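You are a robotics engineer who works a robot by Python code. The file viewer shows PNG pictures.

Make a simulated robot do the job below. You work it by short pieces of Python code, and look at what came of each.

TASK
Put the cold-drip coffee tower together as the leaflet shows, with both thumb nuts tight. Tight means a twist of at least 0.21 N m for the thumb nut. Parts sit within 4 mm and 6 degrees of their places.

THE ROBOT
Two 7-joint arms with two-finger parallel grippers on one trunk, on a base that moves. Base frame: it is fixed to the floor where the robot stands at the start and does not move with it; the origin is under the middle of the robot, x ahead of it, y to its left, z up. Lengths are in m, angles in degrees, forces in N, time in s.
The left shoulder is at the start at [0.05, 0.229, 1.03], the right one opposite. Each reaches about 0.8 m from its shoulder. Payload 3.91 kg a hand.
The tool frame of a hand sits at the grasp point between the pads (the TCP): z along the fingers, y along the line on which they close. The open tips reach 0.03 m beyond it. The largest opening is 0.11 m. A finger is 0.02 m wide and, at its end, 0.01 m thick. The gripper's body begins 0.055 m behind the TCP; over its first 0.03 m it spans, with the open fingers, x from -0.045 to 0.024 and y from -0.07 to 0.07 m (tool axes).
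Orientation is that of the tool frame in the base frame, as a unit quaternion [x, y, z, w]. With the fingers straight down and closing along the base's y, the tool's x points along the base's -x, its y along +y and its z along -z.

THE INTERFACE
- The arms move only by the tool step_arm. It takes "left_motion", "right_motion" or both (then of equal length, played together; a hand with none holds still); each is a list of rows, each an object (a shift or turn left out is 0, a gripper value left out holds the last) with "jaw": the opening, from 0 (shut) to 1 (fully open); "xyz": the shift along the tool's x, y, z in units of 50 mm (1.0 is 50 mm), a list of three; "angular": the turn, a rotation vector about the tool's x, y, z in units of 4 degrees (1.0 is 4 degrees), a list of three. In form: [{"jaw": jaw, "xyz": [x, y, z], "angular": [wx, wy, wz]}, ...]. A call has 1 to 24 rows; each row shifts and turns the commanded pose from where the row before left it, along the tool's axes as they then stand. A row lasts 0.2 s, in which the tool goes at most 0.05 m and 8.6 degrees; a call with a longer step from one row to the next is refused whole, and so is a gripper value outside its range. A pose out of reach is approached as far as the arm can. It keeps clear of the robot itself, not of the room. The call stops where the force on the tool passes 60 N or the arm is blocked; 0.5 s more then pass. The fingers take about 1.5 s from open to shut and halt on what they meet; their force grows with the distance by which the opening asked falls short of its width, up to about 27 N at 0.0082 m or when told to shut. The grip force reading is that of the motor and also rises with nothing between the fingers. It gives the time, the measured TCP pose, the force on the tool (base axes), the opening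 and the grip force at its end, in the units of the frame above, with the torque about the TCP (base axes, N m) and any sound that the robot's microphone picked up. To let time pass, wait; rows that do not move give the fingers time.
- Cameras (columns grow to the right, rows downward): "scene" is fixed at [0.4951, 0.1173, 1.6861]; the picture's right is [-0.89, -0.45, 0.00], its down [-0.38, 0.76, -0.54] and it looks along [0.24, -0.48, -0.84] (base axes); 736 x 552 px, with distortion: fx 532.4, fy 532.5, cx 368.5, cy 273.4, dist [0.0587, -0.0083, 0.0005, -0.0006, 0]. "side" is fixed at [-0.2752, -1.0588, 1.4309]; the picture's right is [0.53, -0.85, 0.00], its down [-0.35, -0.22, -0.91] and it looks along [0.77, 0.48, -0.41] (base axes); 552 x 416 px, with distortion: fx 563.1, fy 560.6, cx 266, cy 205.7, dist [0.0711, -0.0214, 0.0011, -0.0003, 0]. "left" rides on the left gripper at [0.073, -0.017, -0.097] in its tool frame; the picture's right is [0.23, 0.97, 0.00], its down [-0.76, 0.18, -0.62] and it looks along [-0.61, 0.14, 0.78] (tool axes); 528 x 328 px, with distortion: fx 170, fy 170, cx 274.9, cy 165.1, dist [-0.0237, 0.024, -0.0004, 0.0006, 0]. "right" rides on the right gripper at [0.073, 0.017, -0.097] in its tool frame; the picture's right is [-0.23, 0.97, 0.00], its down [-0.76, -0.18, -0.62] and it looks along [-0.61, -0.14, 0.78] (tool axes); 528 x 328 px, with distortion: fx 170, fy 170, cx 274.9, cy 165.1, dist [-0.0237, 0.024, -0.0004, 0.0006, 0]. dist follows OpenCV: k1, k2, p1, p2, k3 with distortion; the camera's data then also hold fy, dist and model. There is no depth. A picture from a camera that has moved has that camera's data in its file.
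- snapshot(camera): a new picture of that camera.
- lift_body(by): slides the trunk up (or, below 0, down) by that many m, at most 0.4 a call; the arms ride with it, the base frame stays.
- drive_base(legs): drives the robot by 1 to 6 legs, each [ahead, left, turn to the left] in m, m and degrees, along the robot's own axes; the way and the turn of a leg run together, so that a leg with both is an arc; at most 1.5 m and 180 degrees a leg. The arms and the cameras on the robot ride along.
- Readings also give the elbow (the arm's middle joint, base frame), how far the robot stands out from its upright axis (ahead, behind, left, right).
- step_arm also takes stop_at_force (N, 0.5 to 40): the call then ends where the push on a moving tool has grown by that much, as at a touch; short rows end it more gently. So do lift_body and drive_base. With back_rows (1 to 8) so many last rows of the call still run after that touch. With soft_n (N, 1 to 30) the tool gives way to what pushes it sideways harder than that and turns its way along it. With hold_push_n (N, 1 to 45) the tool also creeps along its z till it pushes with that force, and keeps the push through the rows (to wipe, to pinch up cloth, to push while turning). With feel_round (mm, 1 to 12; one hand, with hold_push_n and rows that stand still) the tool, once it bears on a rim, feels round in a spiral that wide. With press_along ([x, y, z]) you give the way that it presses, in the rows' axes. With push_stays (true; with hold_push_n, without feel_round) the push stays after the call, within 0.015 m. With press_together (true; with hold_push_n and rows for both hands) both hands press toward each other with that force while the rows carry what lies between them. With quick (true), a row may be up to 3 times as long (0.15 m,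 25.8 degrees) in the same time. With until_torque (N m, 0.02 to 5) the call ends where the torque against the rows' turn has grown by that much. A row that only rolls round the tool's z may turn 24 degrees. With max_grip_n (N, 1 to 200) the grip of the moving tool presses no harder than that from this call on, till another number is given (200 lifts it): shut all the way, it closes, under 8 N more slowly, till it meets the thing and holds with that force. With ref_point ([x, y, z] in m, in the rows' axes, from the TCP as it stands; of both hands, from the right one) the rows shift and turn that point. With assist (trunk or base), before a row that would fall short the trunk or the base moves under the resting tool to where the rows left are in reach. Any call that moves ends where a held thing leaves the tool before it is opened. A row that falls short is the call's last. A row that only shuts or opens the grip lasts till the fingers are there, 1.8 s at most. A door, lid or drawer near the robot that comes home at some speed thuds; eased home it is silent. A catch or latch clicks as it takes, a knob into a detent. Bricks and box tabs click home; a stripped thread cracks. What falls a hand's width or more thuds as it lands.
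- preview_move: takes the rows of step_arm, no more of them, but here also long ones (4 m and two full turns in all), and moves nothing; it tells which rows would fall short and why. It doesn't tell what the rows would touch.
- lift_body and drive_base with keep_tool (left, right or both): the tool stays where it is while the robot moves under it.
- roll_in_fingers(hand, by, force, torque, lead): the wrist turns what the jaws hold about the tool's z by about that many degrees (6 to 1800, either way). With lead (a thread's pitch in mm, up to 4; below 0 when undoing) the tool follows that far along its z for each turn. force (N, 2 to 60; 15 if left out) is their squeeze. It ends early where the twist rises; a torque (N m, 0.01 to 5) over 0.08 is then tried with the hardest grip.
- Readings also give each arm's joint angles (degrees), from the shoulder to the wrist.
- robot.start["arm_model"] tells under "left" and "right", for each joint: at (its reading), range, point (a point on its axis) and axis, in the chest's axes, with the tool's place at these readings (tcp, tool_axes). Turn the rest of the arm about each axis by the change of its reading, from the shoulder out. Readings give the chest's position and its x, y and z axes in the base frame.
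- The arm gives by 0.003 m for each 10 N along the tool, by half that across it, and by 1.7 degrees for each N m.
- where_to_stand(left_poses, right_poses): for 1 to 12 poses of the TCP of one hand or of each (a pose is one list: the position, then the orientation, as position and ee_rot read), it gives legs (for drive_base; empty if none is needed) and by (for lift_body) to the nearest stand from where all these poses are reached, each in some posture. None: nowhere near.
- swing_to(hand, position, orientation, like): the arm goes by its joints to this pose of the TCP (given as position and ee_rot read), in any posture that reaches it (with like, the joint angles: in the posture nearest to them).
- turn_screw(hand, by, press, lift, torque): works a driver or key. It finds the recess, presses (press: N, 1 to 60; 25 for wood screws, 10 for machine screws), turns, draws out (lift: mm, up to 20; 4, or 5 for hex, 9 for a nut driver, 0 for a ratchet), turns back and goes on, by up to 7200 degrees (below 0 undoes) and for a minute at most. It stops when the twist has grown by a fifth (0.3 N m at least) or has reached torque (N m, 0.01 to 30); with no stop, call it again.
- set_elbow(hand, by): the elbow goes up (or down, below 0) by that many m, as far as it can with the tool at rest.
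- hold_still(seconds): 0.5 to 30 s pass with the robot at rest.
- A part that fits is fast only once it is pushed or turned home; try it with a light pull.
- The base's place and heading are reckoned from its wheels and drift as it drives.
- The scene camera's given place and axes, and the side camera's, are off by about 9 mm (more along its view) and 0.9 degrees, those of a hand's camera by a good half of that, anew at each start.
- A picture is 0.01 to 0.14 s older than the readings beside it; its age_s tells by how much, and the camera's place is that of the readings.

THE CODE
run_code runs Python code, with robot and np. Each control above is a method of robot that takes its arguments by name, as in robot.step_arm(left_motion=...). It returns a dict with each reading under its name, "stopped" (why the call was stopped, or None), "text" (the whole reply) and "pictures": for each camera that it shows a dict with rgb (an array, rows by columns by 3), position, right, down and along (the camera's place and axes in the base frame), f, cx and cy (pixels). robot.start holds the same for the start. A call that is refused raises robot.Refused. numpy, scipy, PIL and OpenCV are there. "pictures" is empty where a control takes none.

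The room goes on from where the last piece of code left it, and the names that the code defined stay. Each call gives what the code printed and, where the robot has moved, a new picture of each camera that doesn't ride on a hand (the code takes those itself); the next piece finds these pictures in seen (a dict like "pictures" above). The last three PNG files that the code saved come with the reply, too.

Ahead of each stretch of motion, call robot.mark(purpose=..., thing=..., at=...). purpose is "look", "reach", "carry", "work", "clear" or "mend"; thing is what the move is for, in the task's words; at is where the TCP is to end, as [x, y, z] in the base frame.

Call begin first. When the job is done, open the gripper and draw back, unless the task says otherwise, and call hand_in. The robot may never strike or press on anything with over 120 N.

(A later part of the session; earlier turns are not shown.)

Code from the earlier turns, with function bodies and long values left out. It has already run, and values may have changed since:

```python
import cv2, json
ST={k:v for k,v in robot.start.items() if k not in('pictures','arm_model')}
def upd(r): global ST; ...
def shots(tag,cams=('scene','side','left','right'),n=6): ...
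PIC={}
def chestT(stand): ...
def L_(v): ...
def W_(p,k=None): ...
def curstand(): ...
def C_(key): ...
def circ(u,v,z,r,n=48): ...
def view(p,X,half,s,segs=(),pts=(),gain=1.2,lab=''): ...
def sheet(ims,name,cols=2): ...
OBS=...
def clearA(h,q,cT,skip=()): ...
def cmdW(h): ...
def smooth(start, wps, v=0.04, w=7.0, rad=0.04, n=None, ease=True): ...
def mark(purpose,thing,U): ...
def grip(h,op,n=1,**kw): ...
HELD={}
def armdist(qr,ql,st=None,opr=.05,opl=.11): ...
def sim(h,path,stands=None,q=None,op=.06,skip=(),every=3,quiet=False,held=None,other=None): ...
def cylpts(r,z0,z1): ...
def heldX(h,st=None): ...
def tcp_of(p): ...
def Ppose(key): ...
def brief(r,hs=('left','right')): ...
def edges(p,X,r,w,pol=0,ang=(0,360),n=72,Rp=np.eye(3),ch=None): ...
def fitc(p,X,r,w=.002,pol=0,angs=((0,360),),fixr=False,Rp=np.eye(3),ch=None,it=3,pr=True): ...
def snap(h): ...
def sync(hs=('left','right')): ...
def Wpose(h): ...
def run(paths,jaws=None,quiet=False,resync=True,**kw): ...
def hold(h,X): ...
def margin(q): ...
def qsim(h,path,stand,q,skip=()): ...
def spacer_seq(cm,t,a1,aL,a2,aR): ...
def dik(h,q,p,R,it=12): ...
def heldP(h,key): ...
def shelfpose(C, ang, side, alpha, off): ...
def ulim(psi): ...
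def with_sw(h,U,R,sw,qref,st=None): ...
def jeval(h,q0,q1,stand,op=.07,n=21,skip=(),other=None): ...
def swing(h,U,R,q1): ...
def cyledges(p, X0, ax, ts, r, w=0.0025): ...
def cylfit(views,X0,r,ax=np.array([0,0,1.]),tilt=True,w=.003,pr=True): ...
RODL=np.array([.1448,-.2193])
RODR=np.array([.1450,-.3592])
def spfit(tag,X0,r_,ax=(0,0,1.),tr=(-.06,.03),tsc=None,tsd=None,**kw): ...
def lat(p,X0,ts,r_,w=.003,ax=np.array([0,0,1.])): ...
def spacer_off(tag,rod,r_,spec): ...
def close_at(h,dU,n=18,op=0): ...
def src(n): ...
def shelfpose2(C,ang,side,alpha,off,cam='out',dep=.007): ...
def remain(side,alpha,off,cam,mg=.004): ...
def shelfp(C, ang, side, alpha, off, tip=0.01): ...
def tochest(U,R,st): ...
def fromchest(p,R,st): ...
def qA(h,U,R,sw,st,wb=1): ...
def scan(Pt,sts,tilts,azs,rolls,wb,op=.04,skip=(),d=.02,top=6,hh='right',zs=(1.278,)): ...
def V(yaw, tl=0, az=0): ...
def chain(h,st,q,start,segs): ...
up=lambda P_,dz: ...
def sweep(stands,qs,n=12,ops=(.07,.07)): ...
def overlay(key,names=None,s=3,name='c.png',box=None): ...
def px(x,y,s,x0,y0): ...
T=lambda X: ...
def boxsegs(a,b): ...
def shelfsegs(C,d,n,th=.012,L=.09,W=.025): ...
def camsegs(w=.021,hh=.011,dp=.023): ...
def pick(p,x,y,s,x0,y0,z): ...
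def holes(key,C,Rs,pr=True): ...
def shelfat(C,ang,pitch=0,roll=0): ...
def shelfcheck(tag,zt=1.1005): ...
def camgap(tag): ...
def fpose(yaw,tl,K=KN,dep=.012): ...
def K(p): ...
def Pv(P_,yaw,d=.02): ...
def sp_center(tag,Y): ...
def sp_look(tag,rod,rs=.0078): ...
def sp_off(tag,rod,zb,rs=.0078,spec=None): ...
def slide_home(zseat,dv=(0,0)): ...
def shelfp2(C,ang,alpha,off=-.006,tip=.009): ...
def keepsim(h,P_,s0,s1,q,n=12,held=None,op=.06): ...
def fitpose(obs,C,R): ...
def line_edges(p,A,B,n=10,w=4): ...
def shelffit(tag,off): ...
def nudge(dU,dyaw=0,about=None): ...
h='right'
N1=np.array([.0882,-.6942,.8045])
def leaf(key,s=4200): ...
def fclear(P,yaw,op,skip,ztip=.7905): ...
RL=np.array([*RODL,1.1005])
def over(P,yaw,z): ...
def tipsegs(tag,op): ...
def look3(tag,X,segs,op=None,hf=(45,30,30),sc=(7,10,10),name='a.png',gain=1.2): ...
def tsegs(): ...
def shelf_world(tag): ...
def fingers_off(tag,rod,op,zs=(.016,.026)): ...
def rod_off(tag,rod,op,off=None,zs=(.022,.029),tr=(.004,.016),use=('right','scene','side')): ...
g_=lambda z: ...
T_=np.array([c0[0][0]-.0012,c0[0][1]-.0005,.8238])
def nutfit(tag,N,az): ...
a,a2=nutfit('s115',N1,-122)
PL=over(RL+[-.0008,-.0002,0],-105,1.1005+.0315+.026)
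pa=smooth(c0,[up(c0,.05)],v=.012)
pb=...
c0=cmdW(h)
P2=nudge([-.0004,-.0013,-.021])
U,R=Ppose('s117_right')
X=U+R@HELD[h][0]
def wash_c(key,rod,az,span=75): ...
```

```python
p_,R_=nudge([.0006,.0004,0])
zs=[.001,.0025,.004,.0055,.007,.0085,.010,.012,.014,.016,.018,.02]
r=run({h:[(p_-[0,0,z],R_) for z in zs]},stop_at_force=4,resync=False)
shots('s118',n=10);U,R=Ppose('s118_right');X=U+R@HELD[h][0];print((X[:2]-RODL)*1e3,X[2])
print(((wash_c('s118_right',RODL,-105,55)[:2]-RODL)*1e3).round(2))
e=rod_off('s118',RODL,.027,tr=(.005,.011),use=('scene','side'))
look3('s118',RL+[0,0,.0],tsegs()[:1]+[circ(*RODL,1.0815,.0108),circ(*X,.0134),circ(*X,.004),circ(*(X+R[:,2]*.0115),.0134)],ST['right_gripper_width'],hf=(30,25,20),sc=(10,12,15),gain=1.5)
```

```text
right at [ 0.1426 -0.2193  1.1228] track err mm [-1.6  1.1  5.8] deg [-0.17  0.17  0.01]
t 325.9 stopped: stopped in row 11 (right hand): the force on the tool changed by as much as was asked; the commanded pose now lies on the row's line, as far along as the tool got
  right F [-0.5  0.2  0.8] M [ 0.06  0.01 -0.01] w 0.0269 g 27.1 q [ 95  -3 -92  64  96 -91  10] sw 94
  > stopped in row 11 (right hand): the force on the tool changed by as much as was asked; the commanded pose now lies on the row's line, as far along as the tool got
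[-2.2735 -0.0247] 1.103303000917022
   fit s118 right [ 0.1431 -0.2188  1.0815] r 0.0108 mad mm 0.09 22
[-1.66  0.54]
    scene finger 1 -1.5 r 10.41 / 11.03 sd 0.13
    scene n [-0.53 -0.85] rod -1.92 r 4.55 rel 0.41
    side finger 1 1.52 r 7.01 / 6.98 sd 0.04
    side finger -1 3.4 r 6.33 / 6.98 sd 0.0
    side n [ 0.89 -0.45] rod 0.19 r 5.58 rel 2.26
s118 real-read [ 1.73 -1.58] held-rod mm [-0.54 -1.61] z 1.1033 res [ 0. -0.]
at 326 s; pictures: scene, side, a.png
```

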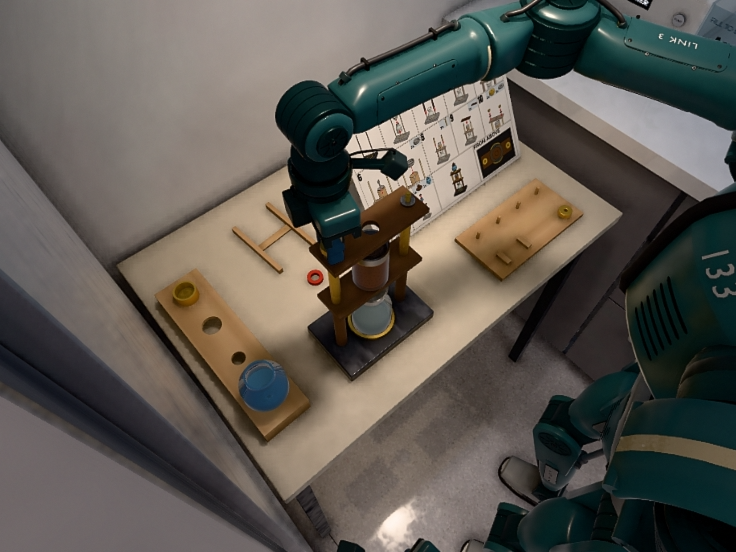

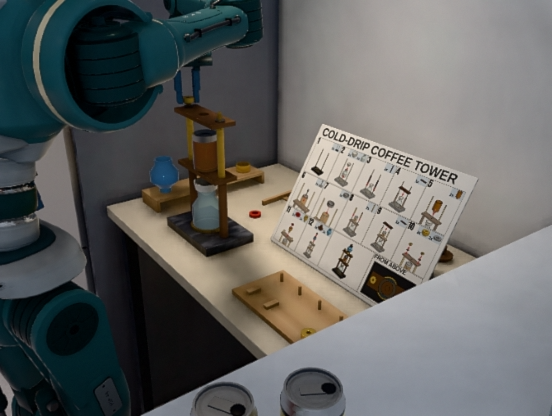

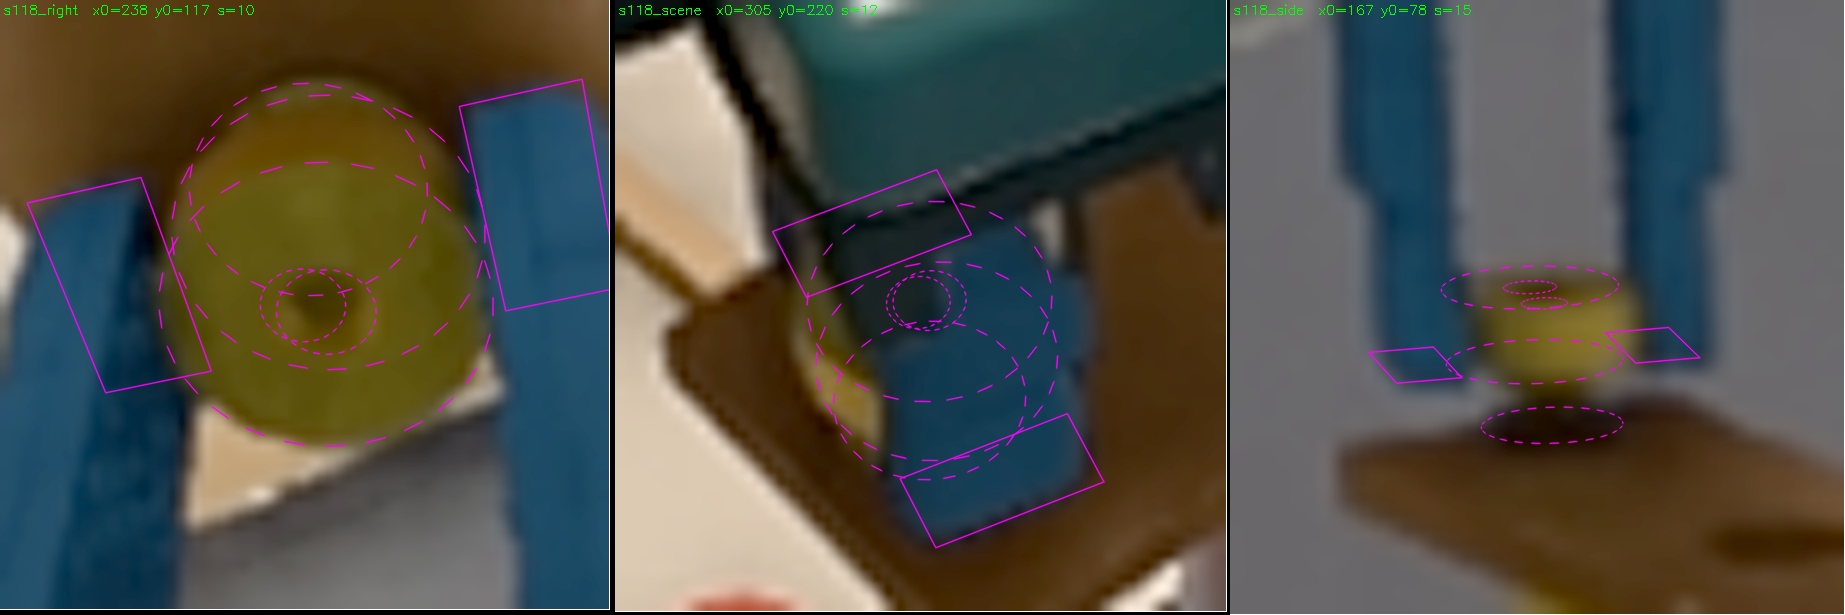

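```python
mark('work','thumb nut',cmdW(h)[0]-[0,0,.007])
r=upd(robot.roll_in_fingers(hand='right',by=720,force=15,torque=.3,lead=1.25));sync((h,));brief(r,(h,));print(Wpose(h)[0]);print([k for k in r if k not in('pictures','text')])
shots('s119',n=10);U,R=Ppose('s119_right');X=U+R@HELD[h][0];print((X[:2]-RODL)*1e3,X[2],'yaw',np.degrees(np.arctan2(R[1,0],R[0,0])))
look3('s119',RL+[0,0,.0],[circ(*RODL,1.1005,.003),circ(*RODL,1.0825,.0108),circ(*RODL,1.101,.0134),circ(*RODL,1.0895,.0134)],ST['right_gripper_width'],hf=(30,25,20),sc=(10,12,15),gain=1.5)
```

```text
t 380.4 stopped: None
  right F [ 0.  -1.1 -0.6] M [ 0.04 -0.    0.  ] w 0.0421 g 0.0 q [  75   -8  -58   64   59 -112   90] sw 53
  > fingers rolled: 720.0
  > strokes: 8
[ 0.1435 -0.2198  1.1209]
['stopped', 'time_s', 'left_position', 'left_ee_rot', 'left_force', 'left_mean force', 'left_ft_torque', 'left_gripper_width', 'left_gripper_force', 'left_joint angles', 'left_elbow', 'right_position', 'right_ee_rot', 'right_force', 'right_mean force', 'right_ft_torque', 'right_gripper_width', 'right_gripper_force', 'right_joint angles', 'right_elbow', 'trunk travel left (down, up)', 'robot x, y, heading', 'stands out', 'chest position', 'chest axes', 'stops so far', 'fingers rolled', 'strokes']
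[-1.1462 -0.4497] 1.101440897005154 yaw 169.64736591576292
at 380 s; pictures: scene, side, a.png
```

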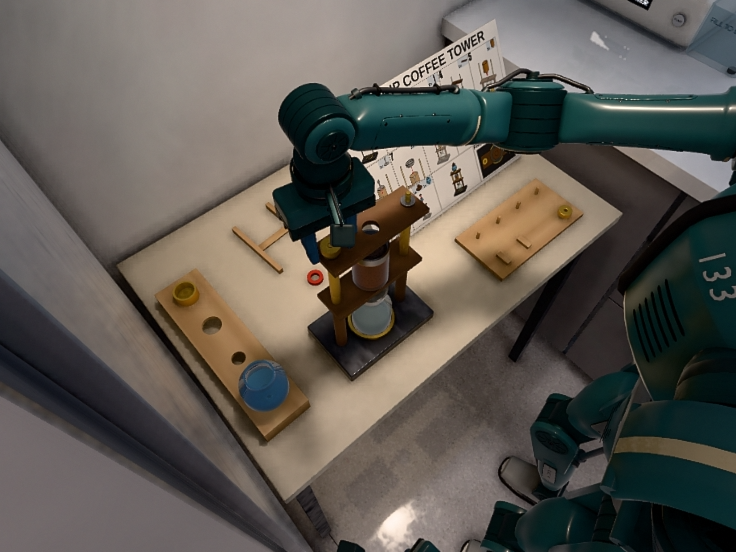

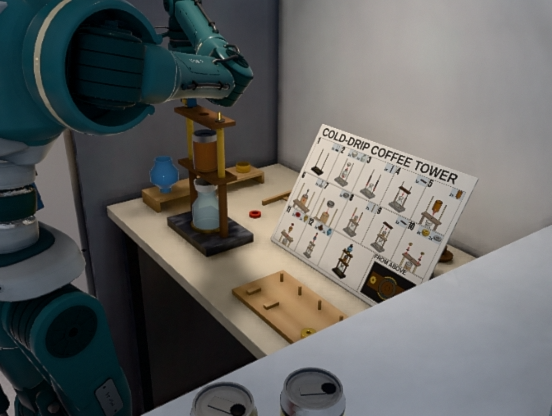

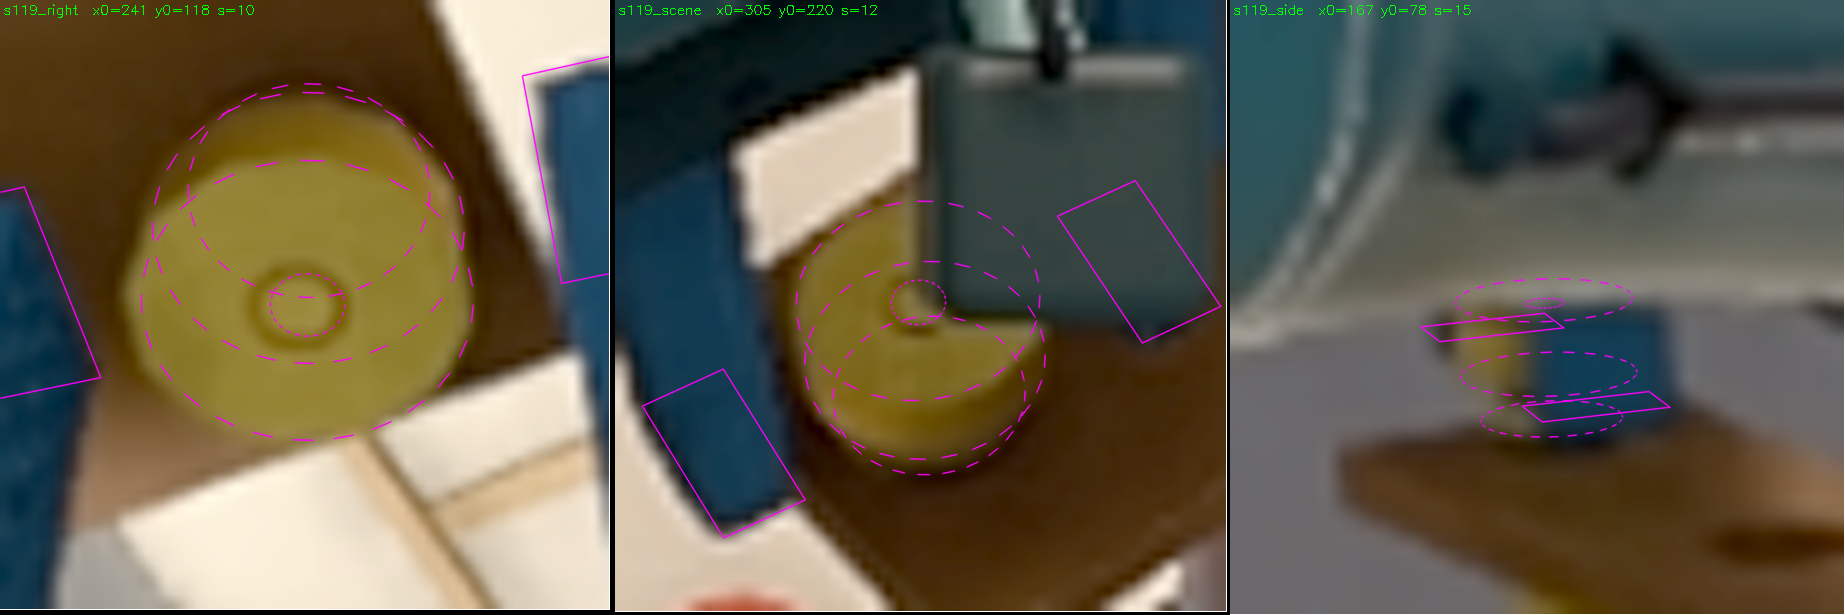

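```python
q=np.array(ST['right_joint angles']);print(q,W_(ST['right_elbow']),clearA(h,q,chestT(curstand()),()),curstand(),ST['trunk travel left (down, up)'],ST['stops so far'])
print(r['text'])
p=C_('s119_scene')
for z in(1.099,1.1005,1.102): fitc(p,[*RODL,z],.0137,.002,angs=((60,235),),ch=(0,1,-.5))
p=C_('s119_right')
for z in(1.099,1.1005,1.102):
    a,_=fitc(p,[*RODL,z],.0137,.002,ch=(0,1,-1));fitc(p,a,.0034,.001,pol=-1);fitc(p,a,.0045,.001,pol=1)
sheet([view(C_('s119_right'),RL,22,20,[],gain=1.3),view(C_('s119_scene'),RL,22,20,[],gain=1.3)],'a.png',2)
```

```text
[  74.9   -8.4  -58.3   64.5   59.4 -112.    90.4] [ 0.0774 -0.4949  1.2054] (0.099, 'rodR') (np.float64(-0.30365319798512314), np.float64(-0.4409869518631866), np.float64(17.768668005855787), np.float64(1.2754)) [-0.498, 0.005] 2
time_s: 380.4
left_position: [0.4749, 0.083, 0.8859]
left_ee_rot: [0.986, -0.131, 0.105, 0.014]
left_force: [0.6, 0.4, -0.1]
left_mean force: [0.06, -0.17, -0.09]
left_ft_torque: [0.03, -0.05, -0.01]
left_gripper_width: 0.0721
left_gripper_force: 0.1
left_joint angles: [66.1, 93.3, -122.2, 134.2, -147.7, 44.7, 55.0]
left_elbow: [0.3172, 0.2897, 1.2632]
right_position: [0.7208, -0.2137, 1.1192]
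right_ee_rot: [0.285, 0.958, 0.0, 0.003]
right_force: [-0.4, -1.0, -0.6]
right_mean force: [-0.07, 0.02, 0.1]
right_ft_torque: [0.04, -0.02, 0.0]
right_gripper_width: 0.0421
right_gripper_force: 0.0
right_joint angles: [74.9, -8.4, -58.3, 64.5, 59.4, -112.0, 90.4]
right_elbow: [0.5541, -0.4429, 1.2054]
trunk travel left (down, up): [-0.498, 0.005]
robot x, y, heading: [0.2221, -0.2451, -5.0]
stands out: [0.54, 0.295, 0.603, 0.295]
chest position: [0.2237, -0.2455, 1.2754]
chest axes: [[0.9961, -0.0878, 0.0], [0.0878, 0.9961, 0.0], [0.0, 0.0, 1.0]]
stops so far: 2
fingers rolled: 720.0
strokes: 8
   fit s119 scene [ 0.146 -0.22   1.099] r 0.0143 mad mm 0.17 35
   fit s119 scene [ 0.1451 -0.2194  1.1005] r 0.0142 mad mm 0.17 35
   fit s119 scene [ 0.1442 -0.2189  1.102 ] r 0.0142 mad mm 0.17 35
   fit s119 right [ 0.1453 -0.2202  1.099 ] r 0.0141 mad mm 0.27 72
   fit s119 right [ 0.1456 -0.2206  1.099 ] r 0.0029 mad mm 0.06 72
   fit s119 right [ 0.1457 -0.2205  1.099 ] r 0.0044 mad mm 0.05 72
   fit s119 right [ 0.1444 -0.2198  1.1005] r 0.014 mad mm 0.26 72
   fit s119 right [ 0.1447 -0.2201  1.1005] r 0.0028 mad mm 0.06 72
   fit s119 right [ 0.1448 -0.2201  1.1005] r 0.0043 mad mm 0.05 72
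   fit s119 right [ 0.1436 -0.2194  1.102 ] r 0.0138 mad mm 0.26 72
   fit s119 right [ 0.1438 -0.2197  1.102 ] r 0.0028 mad mm 0.06 72
   fit s119 right [ 0.1439 -0.2197  1.102 ] r 0.0042 mad mm 0.04 72
at 380 s; pictures: a.png
```

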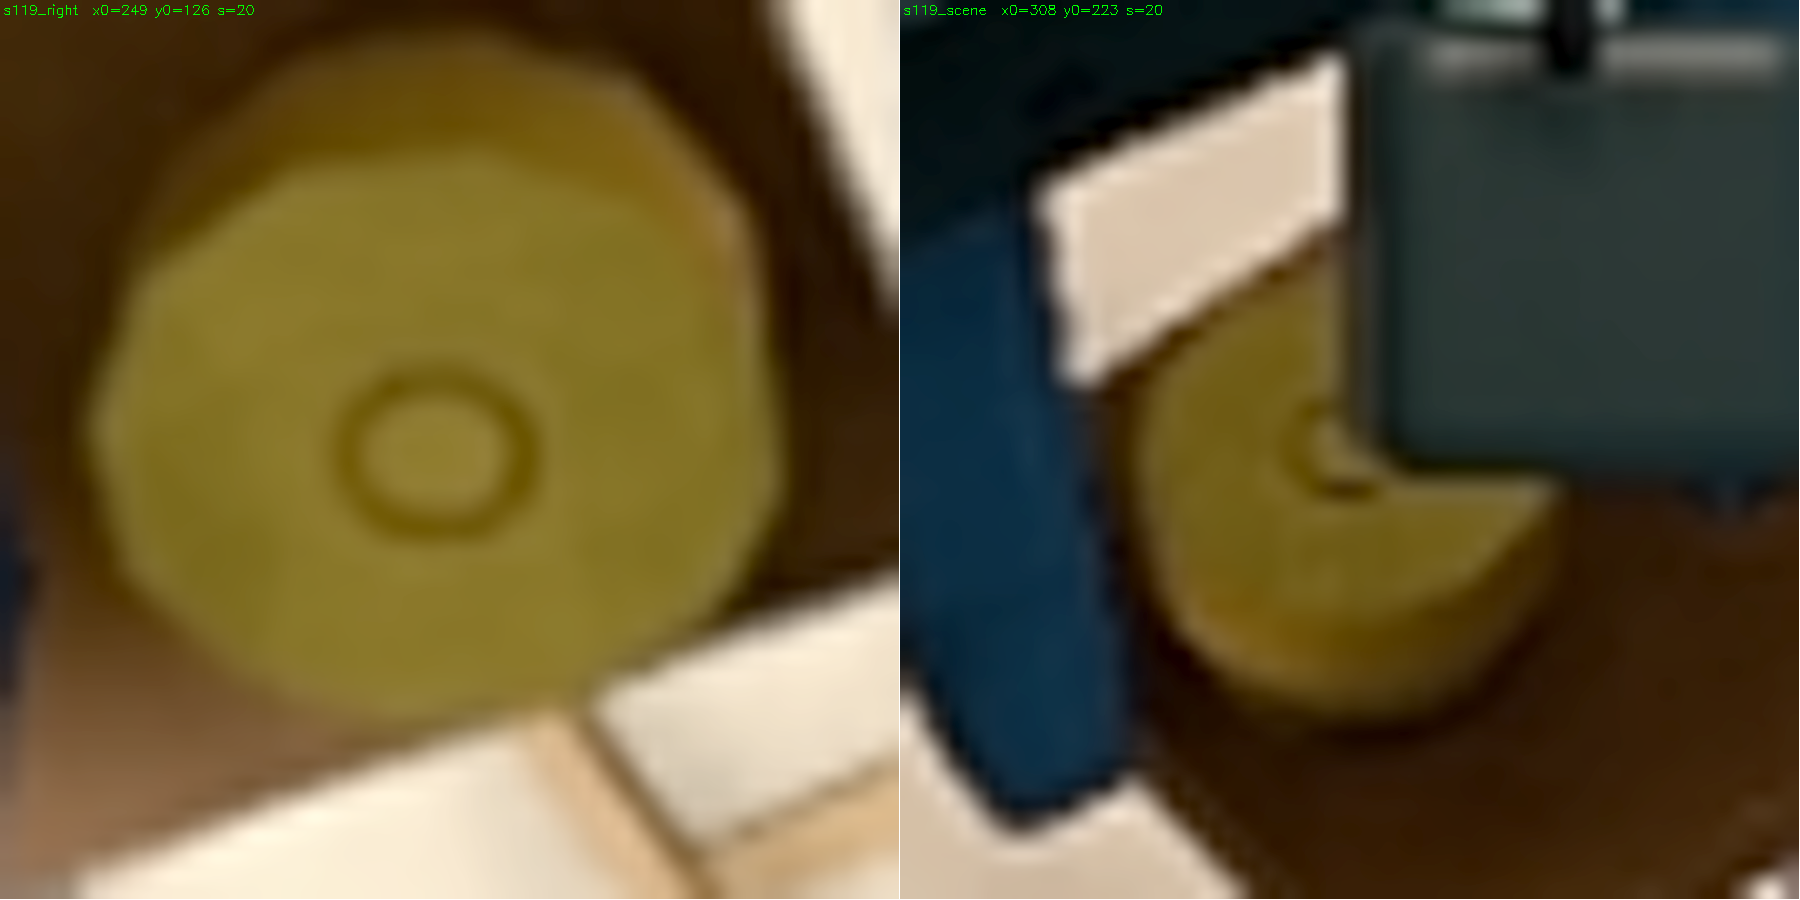

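```python
mark('work','thumb nut',cmdW(h)[0]-[0,0,.006])
r=upd(robot.roll_in_fingers(hand='right',by=1800,force=15,torque=.3,lead=1.25));sync((h,));brief(r,(h,));print(Wpose(h)[0]);print([k for k in r if k not in('pictures','text') and not k.startswith(('left','right'))],r['stops so far'])
shots('s120',n=10);U,R=Ppose('s120_right');X=U+R@HELD[h][0];print((X[:2]-RODL)*1e3,X[2],'yaw',np.degrees(np.arctan2(R[1,0],R[0,0])))
look3('s120',RL+[0,0,-.005],[circ(*RODL,1.1005,.003),circ(*RODL,1.0825,.0108),circ(*RODL,1.0945,.0138),circ(*RODL,1.0825,.0138)],ST['right_gripper_width'],hf=(30,25,20),sc=(10,12,15),gain=1.5)
```

```text
t 428.8 stopped: the arm has no room for the strokes
  right F [-4.4 -1.2 -0.6] M [-0.03  0.05  0.01] w 0.0269 g 15.6 q [  71  -11  -52   63   51 -116  172] sw 45
  > fingers rolled: 252.0
  > strokes: 8
  > stopped: the arm has no room for the strokes
[ 0.1428 -0.2187  1.1177]
['stopped', 'time_s', 'trunk travel left (down, up)', 'robot x, y, heading', 'stands out', 'chest position', 'chest axes', 'stops so far', 'fingers rolled', 'strokes'] 2
[-2.0834  0.4627] 1.0982119638932353 yaw 84.23110557429403
at 429 s; pictures: scene, side, a.png
```

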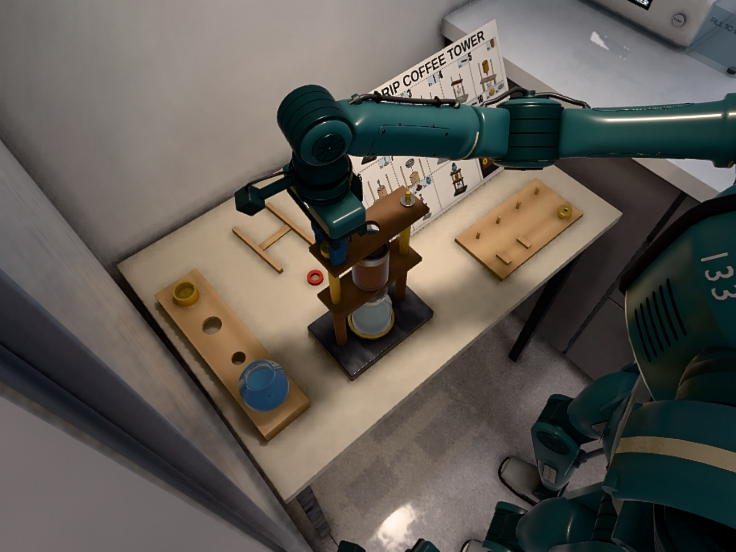

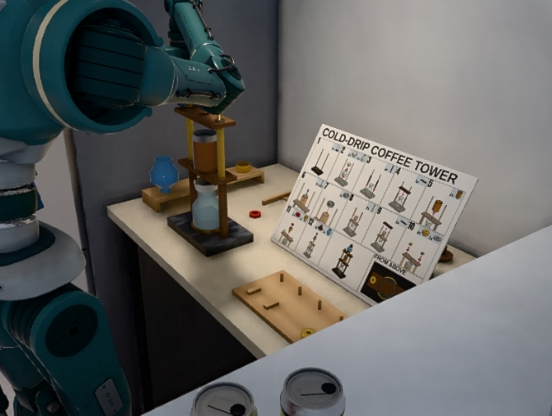

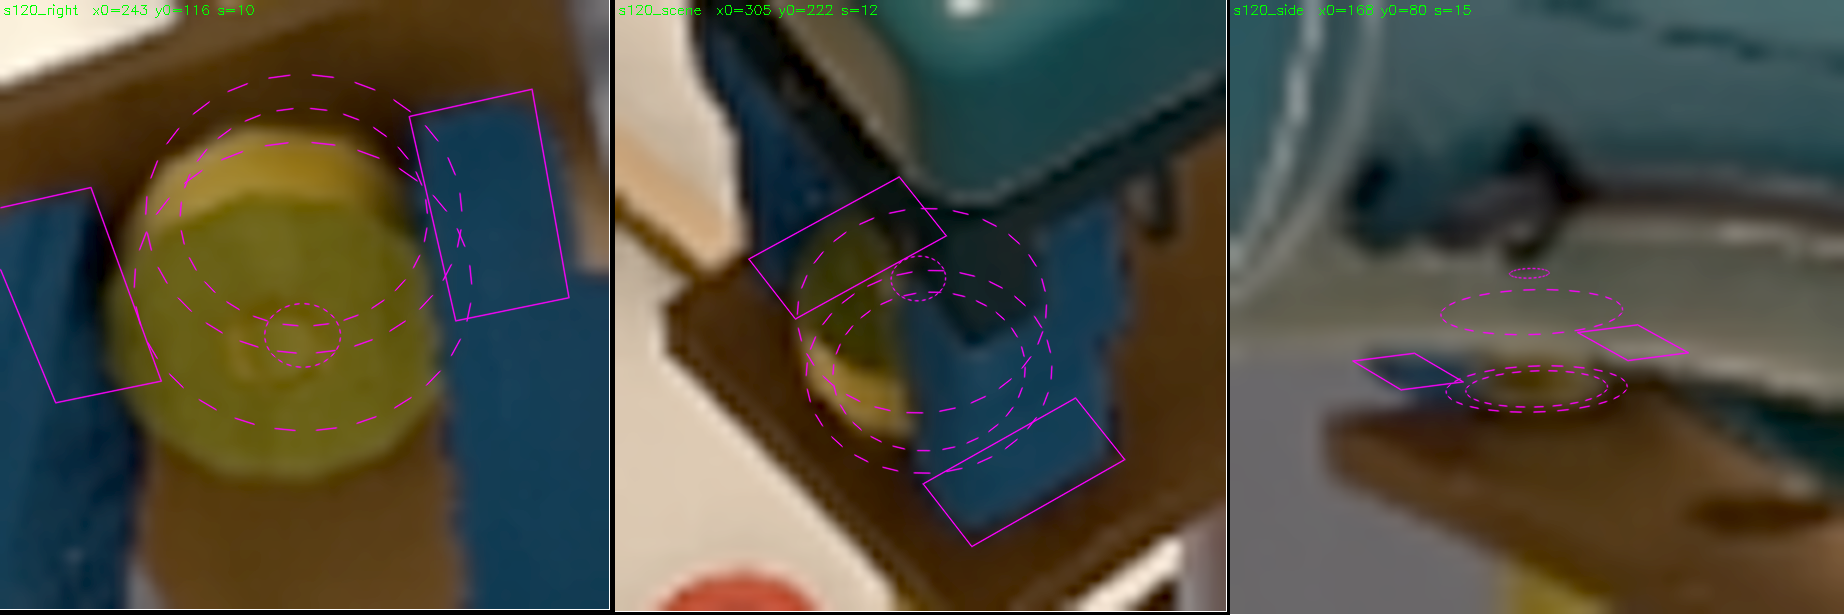

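```python
mark('mend','thumb nut',Wpose(h)[0])
grip(h,.039)
print(W_(ST['right_elbow']))
r=upd(robot.set_elbow(hand='right',by=.15));sync((h,));brief(r,(h,));print(W_(ST['right_elbow']),Wpose(h)[0])
shots('s121',n=10);U,R=Ppose('s121_right');X=U+R@HELD[h][0];print((X[:2]-RODL)*1e3,X[2],'yaw',np.degrees(np.arctan2(R[1,0],R[0,0])),'tilt',np.degrees(R[:2,2]))
look3('s121',RL+[0,0,-.005],[circ(*RODL,1.1005,.003),circ(*RODL,1.0825,.0108),circ(*RODL,1.1,.0138),circ(*RODL,1.088,.0138)],ST['right_gripper_width'],hf=(30,25,20),sc=(10,12,15),gain=1.5)
def shift(k0,k1,box):
    x0,y0,x1,y1=box;g=lambda k:cv2.cvtColor(PIC[k]['rgb'],cv2.COLOR_RGB2GRAY).astype(np.float32)[y0:y1,x0:x1]
    M=np.eye(2,3,dtype=np.float32)
    try: cc,M=cv2.findTransformECC(g(k0),g(k1),M,cv2.MOTION_TRANSLATION,(3,100,1e-5),None,3);return M[:,2].round(2),round(cc,3)
    except Exception as e: return 'fail'
BB=[(340,360,368,388),(415,298,442,326),(300,318,322,340)]
print([shift('s113_scene','s121_scene',b) for b in BB])
```

```text
t 430.1 stopped: None
  right F [-0.1 -0.3 -0.3] M [-0.02 -0.03 -0.02] w 0.0395 g 0.0 q [  71  -11  -52   64   51 -116  173] sw 45
[ 0.0665 -0.48    1.1908]
t 430.6 stopped: None
  right F [-0.3  0.7  0.6] M [-0.03 -0.01  0.01] w 0.0395 g 0.0 q [  71  -11  -52   64   51 -116  173] sw 45
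  > right hand out of reach, approached as far as the arm can: row 1
[ 0.0665 -0.48    1.1908] [ 0.1427 -0.2188  1.1177]
[-2.1417  0.4021] 1.0981617922188103 yaw 84.16910739624956 tilt [-0.2088 -0.3797]
[(array([-0.01, -0.33], dtype=float32), 0.965), (array([-0.23, -0.21], dtype=float32), 0.982), (array([-0.05,  0.12], dtype=float32), 0.987)]
at 431 s; pictures: scene, side, a.png
```

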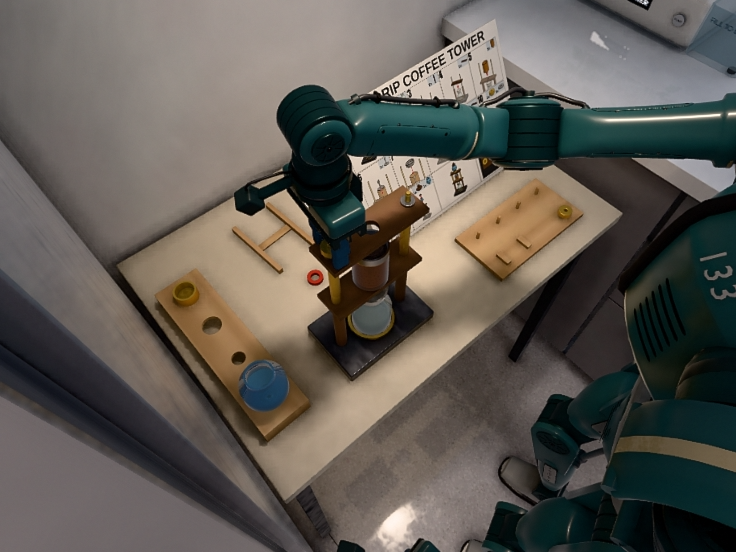

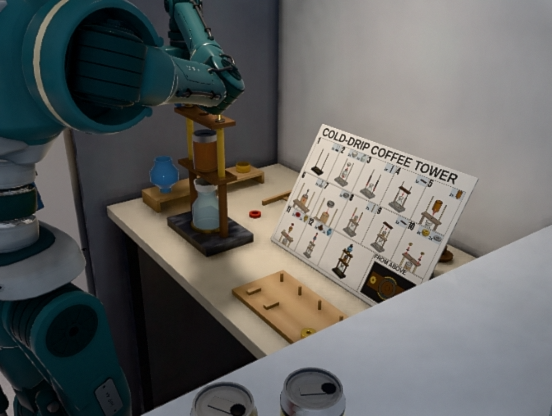

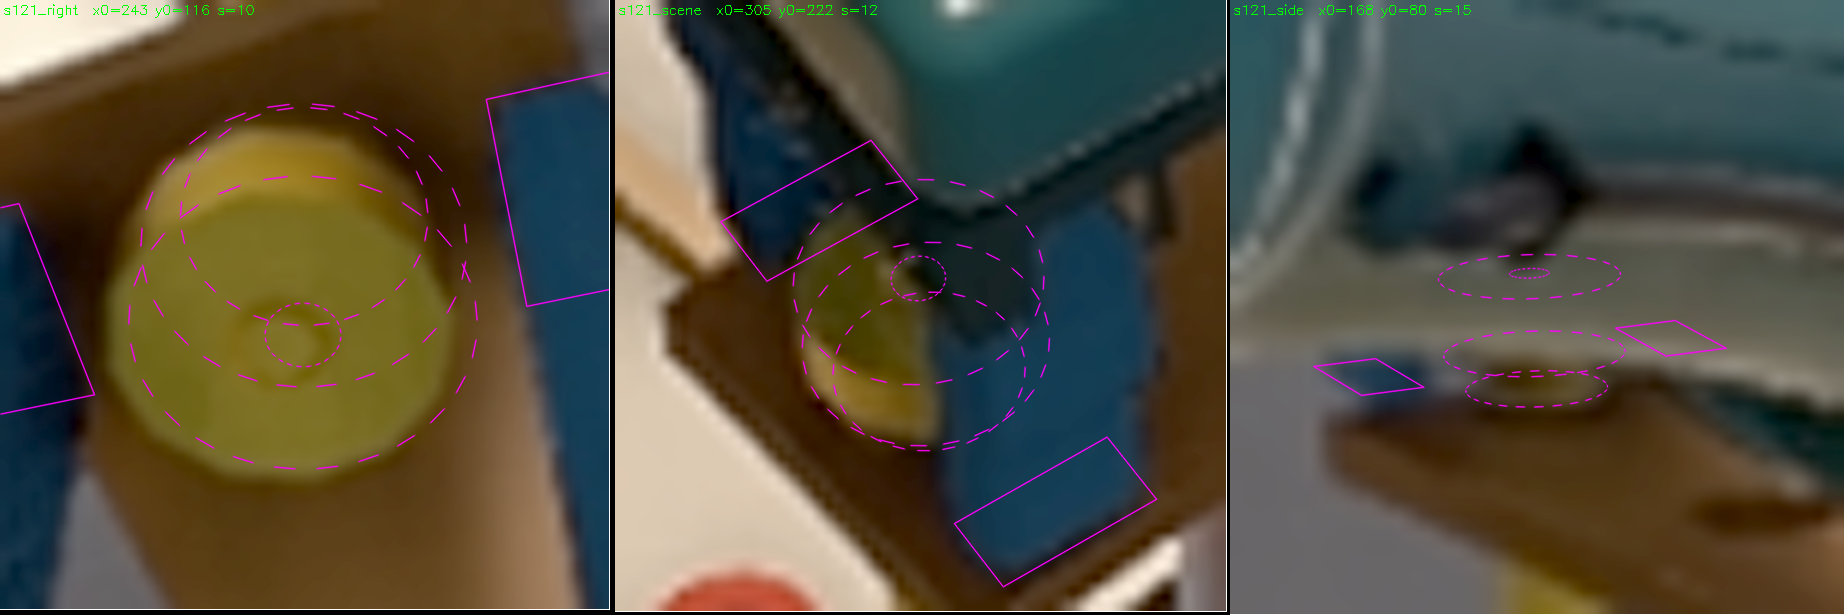

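```python
def rollrows(deg,lead=0,mx=22,jaw=None):
    n=max(2,int(np.ceil(abs(deg)/mx+.9)));wt=np.ones(n);wt[0]=.6;wt[-1]=.5;wt*=deg/wt.sum()
    rows=[{'angular':[0,0,float(a/4)],'xyz':[0,0,float(a/360*lead/50)]} for a in wt]
    if jaw is not None: rows[0]['jaw']=jaw/.11
    return rows
def yawof(): U,R=Wpose(h);return round(float(np.degrees(np.arctan2(R[1,0],R[0,0]))),1)
def rep(r): sync((h,));brief(r,(h,));U,R=Wpose(h);print('   tcp-rod',((U[:2]-ROD)*1e3).round(1),'z',U[2].round(4),'yaw',yawof(),'tilt',np.degrees(R[:2,2]).round(2),'elbow z',ST['right_elbow'][2])
ROD=RODL
r=upd(robot.step_arm(right_motion=rollrows(-90)));rep(r)
r=upd(robot.set_elbow(hand='right',by=.15));rep(r)
```

```text
t 432.0 stopped: None
  right F [-0.3 -0.3 -0.6] M [ 0.02 -0.    0.  ] w 0.0395 g 0.1 q [  82   -5  -71   64   73 -104   89] sw 69
   tcp-rod [-1.6 -0.1] z 1.1186 yaw 174.1 tilt [-0.11  0.09] elbow z 1.2409
t 433.8 stopped: None
  right F [ 0.2  0.2 -0.7] M [-0.07 -0.01 -0.03] w 0.0395 g 0.1 q [ 113   -8 -122   64  128  -72   83] sw 131
   tcp-rod [-1.2 -0.1] z 1.1181 yaw 174.0 tilt [-0.12  0.06] elbow z 1.3918
at 434 s; pictures: scene, side
```

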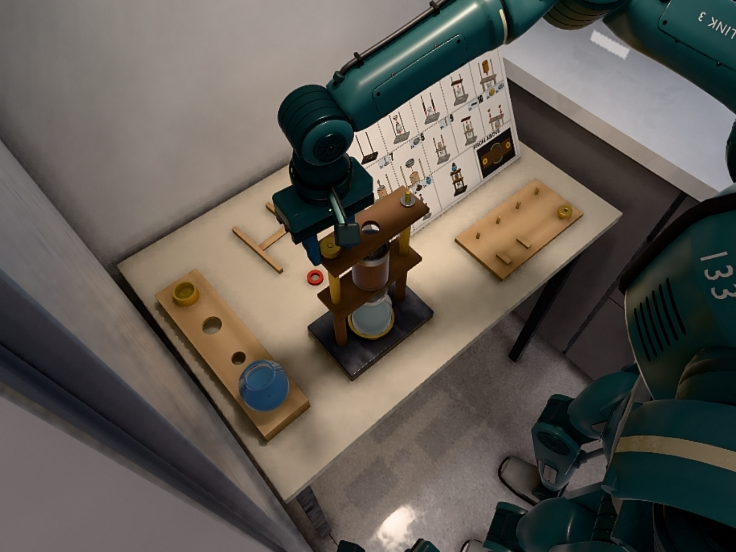

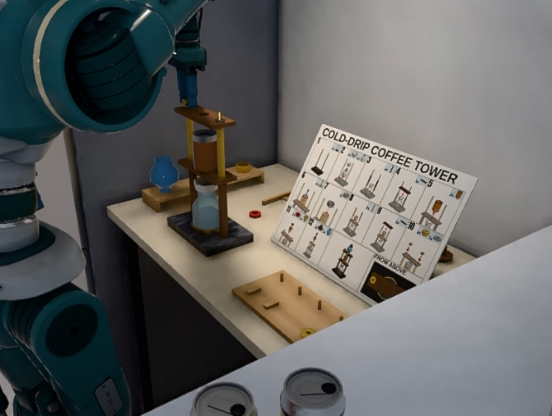

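```python
def stroke(back,fwd,mx=22,tq=.12,lead=1.25,pre=None):
    rows=rollrows(-back) if back else []
    if ST['right_gripper_width']<.03: rows=[{'jaw':.037/.11}]+rows
    if rows:
        if pre is not None:
            U,R=Wpose(h);rows[1 if 'jaw' in rows[0] else 0]['xyz']=L_(R.T@np.array(pre)/.05)
        r=upd(robot.step_arm(right_motion=rows))
        if r['stopped']: rep(r);return r
    print('  start q',np.round(ST['right_joint angles']).astype(int),'yaw',yawof())
    r=upd(robot.step_arm(right_motion=[{'jaw':.0225/.11}]+rollrows(fwd,lead,mx),until_torque=tq));rep(r);return r
mark('work','thumb nut',Wpose(h)[0]-[0,0,.005])
r=stroke(210,270)
def nutlook(tag,rod,zt):
    shots(tag,n=8);look3(tag,np.array([*rod,1.095]),[circ(*rod,1.1005,.003),circ(*rod,1.0825,.0108),circ(*rod,zt,.0138),circ(*rod,zt-.012,.0138)],None,hf=(24,22,16),sc=(13,14,19),gain=1.5)
nutlook('s122',RODL,1.099)
```

```text
start q [ 101   -4 -101   64  105  -85 -121] yaw 24.1
t 440.1 stopped: None
  right F [-1.7 -0.2  0.6] M [-0.05 -0.04  0.02] w 0.0259 g 8.9 q [ 114   -9 -123   64  130  -71  143] sw 133
   tcp-rod [-1.4  1. ] z 1.1176 yaw 113.9 tilt [-0.04 -0.08] elbow z 1.3936
at 440 s; pictures: scene, side, a.png
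```

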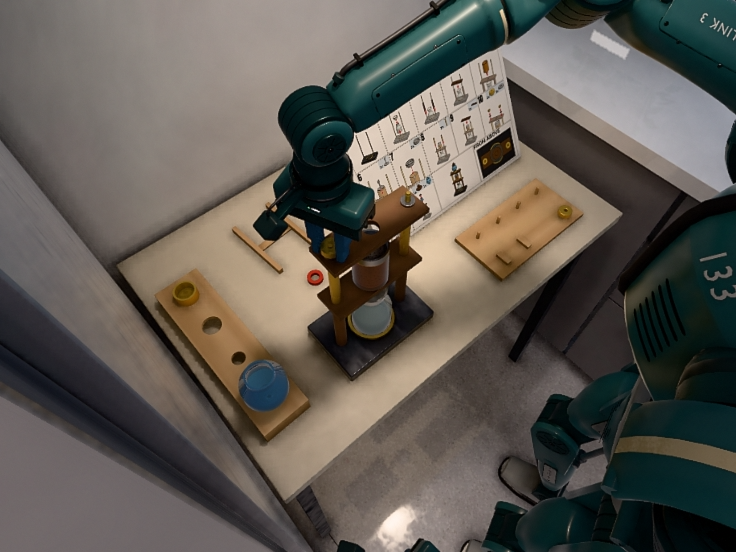

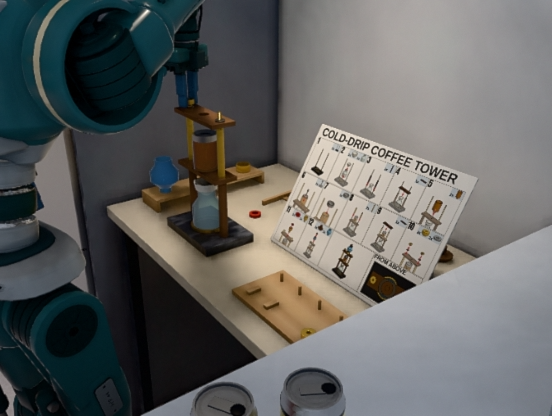

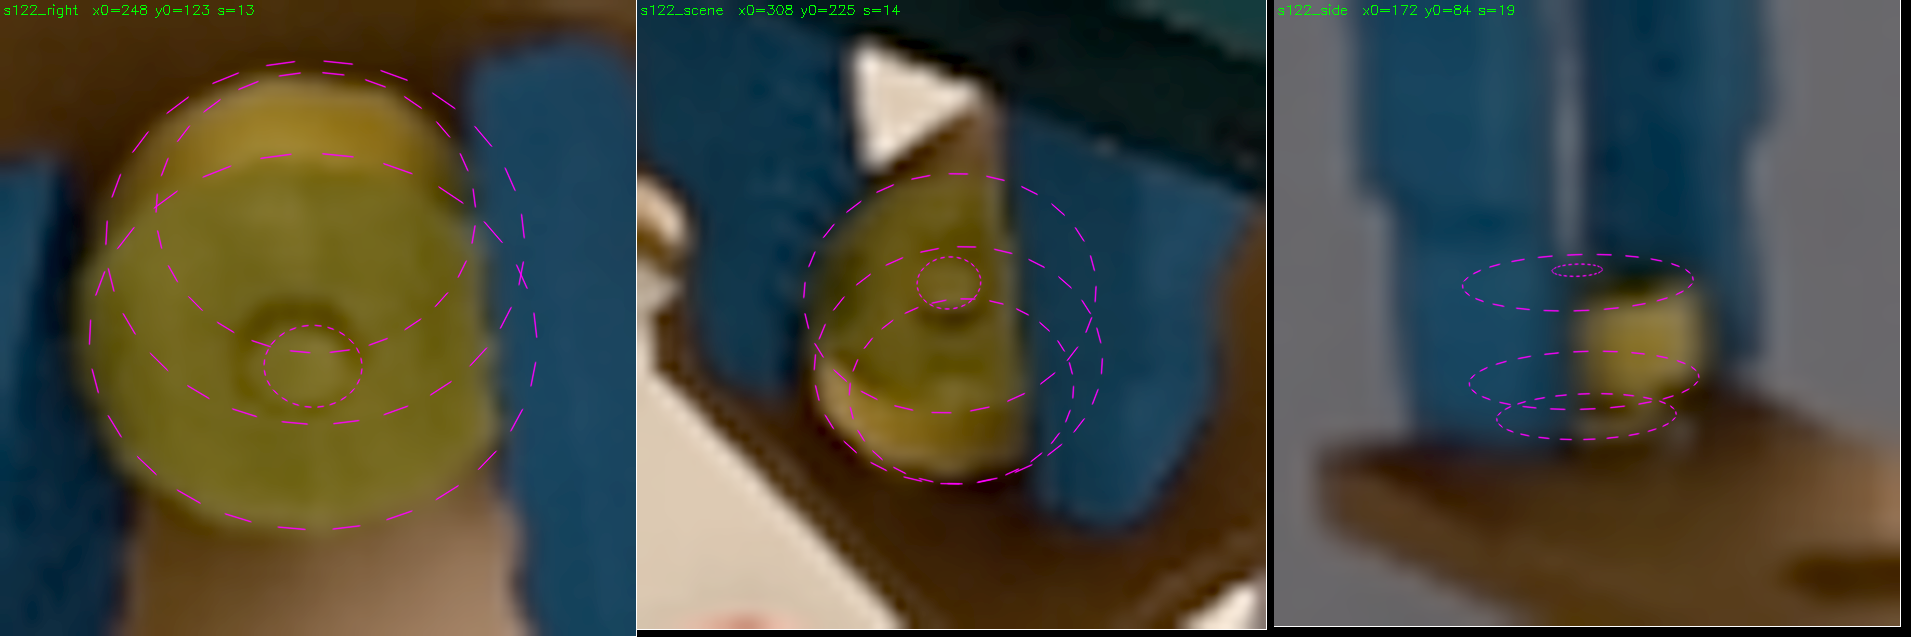

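```python
def stroke(back,fwd,mx=22,tq=.12,lead=1.25,pre=None,jw=.021):
    rows=rollrows(-back) if back else []
    if ST['right_gripper_width']<.03: rows=[{'jaw':.037/.11}]+rows
    if rows:
        if pre is not None:
            U,R=Wpose(h);rows[1 if 'jaw' in rows[0] else 0]['xyz']=L_(R.T@np.array(pre)/.05)
        r=upd(robot.step_arm(right_motion=rows))
        if r['stopped']: rep(r);return r
    print('  start q',np.round(ST['right_joint angles']).astype(int),'yaw',yawof())
    r=upd(robot.step_arm(right_motion=[{'jaw':jw/.11}]+rollrows(fwd,lead,mx),until_torque=tq));rep(r);return r
for i in range(3):
    r=stroke(270,270)
    if r['stopped']: break
nutlook('s123',RODL,1.0962)
```

```text
start q [  99   -3  -98   64  102  -86 -120] yaw 24.1
t 447.2 stopped: stopped in row 13 (right hand): the torque grew by the amount asked; the commanded pose is now the measured one
  right F [ 1.1 -0.3 -0.1] M [ 0.02 -0.   -0.12] w 0.0258 g 13.0 q [ 109   -6 -114   64  119  -76   79] sw 122
  > stopped in row 13 (right hand): the torque grew by the amount asked; the commanded pose is now the measured one
   tcp-rod [-2.1 -0.3] z 1.1156 yaw -178.8 tilt [-0.09  0.13] elbow z 1.3695
at 447 s; pictures: scene, side, a.png
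```

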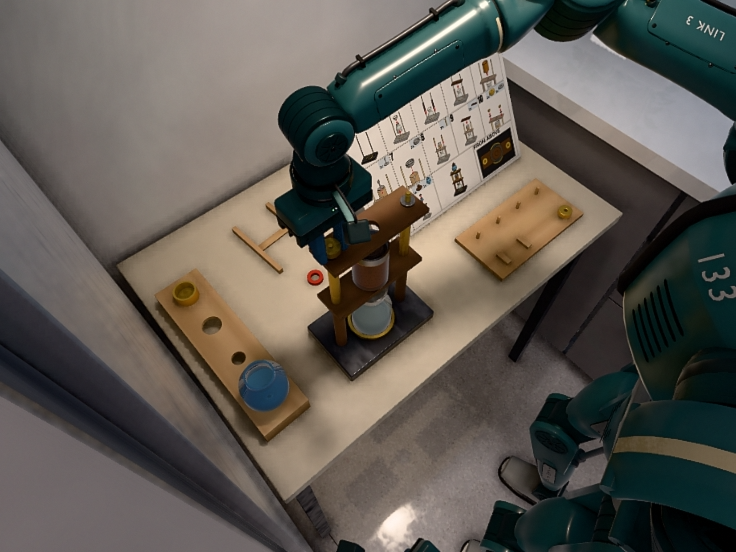

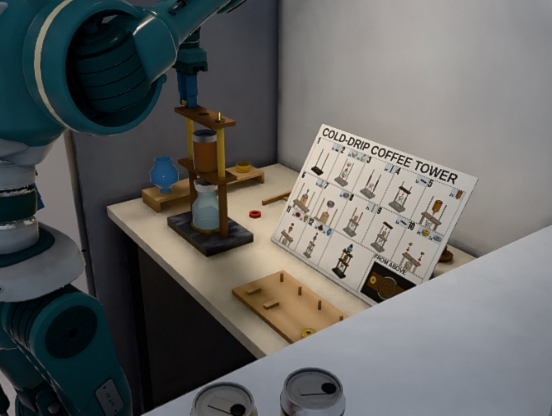

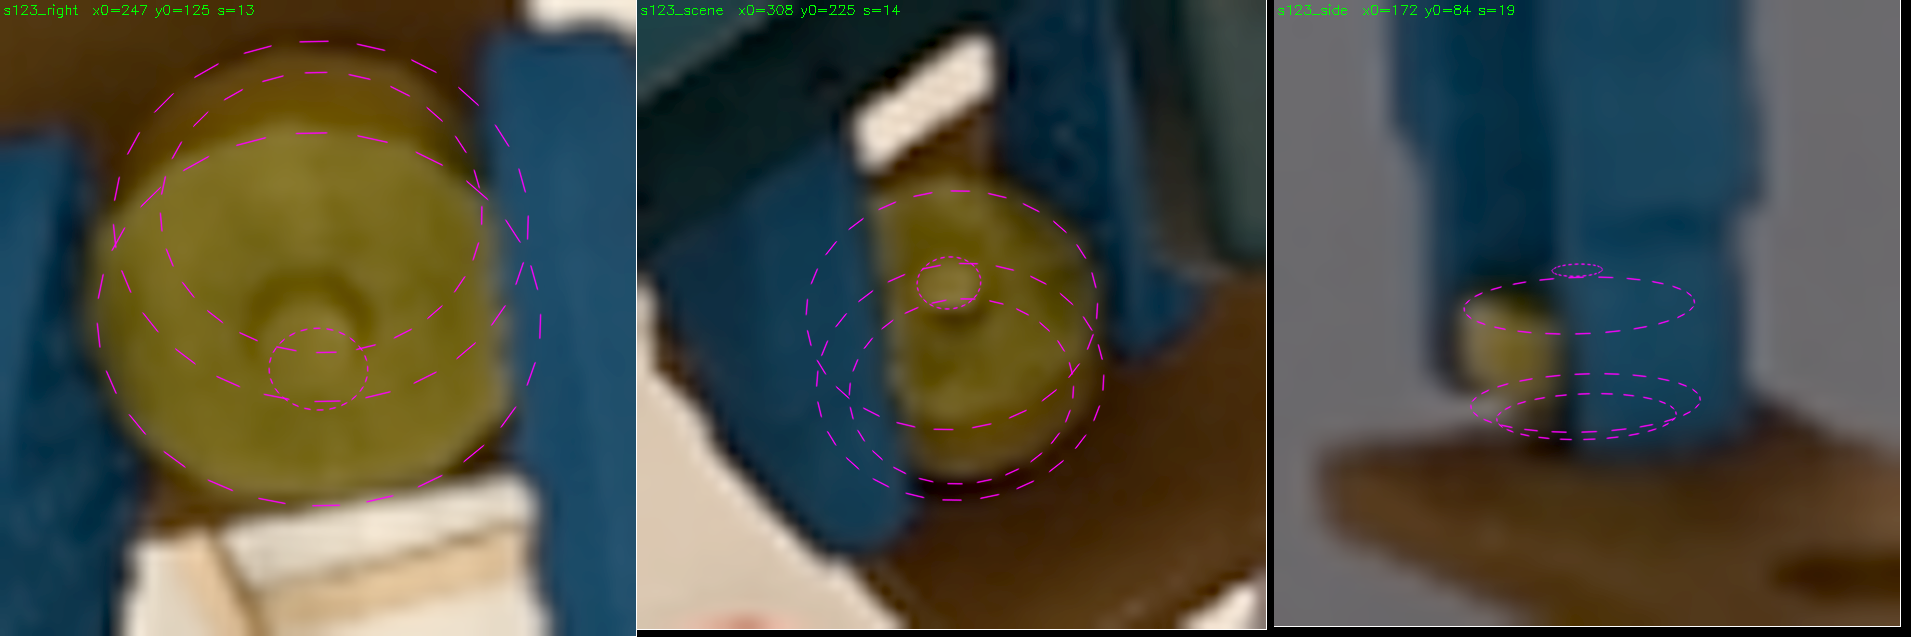

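```python
def tq(): return float(ST['right_ft_torque'][2])
def snug(deg,n=None,first=False):
    n=n or max(1,int(np.ceil(deg/5)));rows=([{'jaw':0}] if first else [])+[{'angular':[0,0,deg/n/4]}]*n
    r=upd(robot.step_arm(right_motion=rows));print('t',r['time_s'],'yaw',yawof(),'M',ST['right_ft_torque'],'F',ST['right_force'],'w',ST['right_gripper_width'],ST['right_gripper_force'],r['stopped'],[l for l in r['text'].split('\n') if 'sound' in l or 'heard' in l]);return r
r=snug(10,first=True)
```

```text
t 448.4 yaw 172.4 M [-0.01, -0.02, 0.29] F [0.9, -2.2, 1.7] w 0.0251 26.0 None []
at 448 s; pictures: scene, side
```

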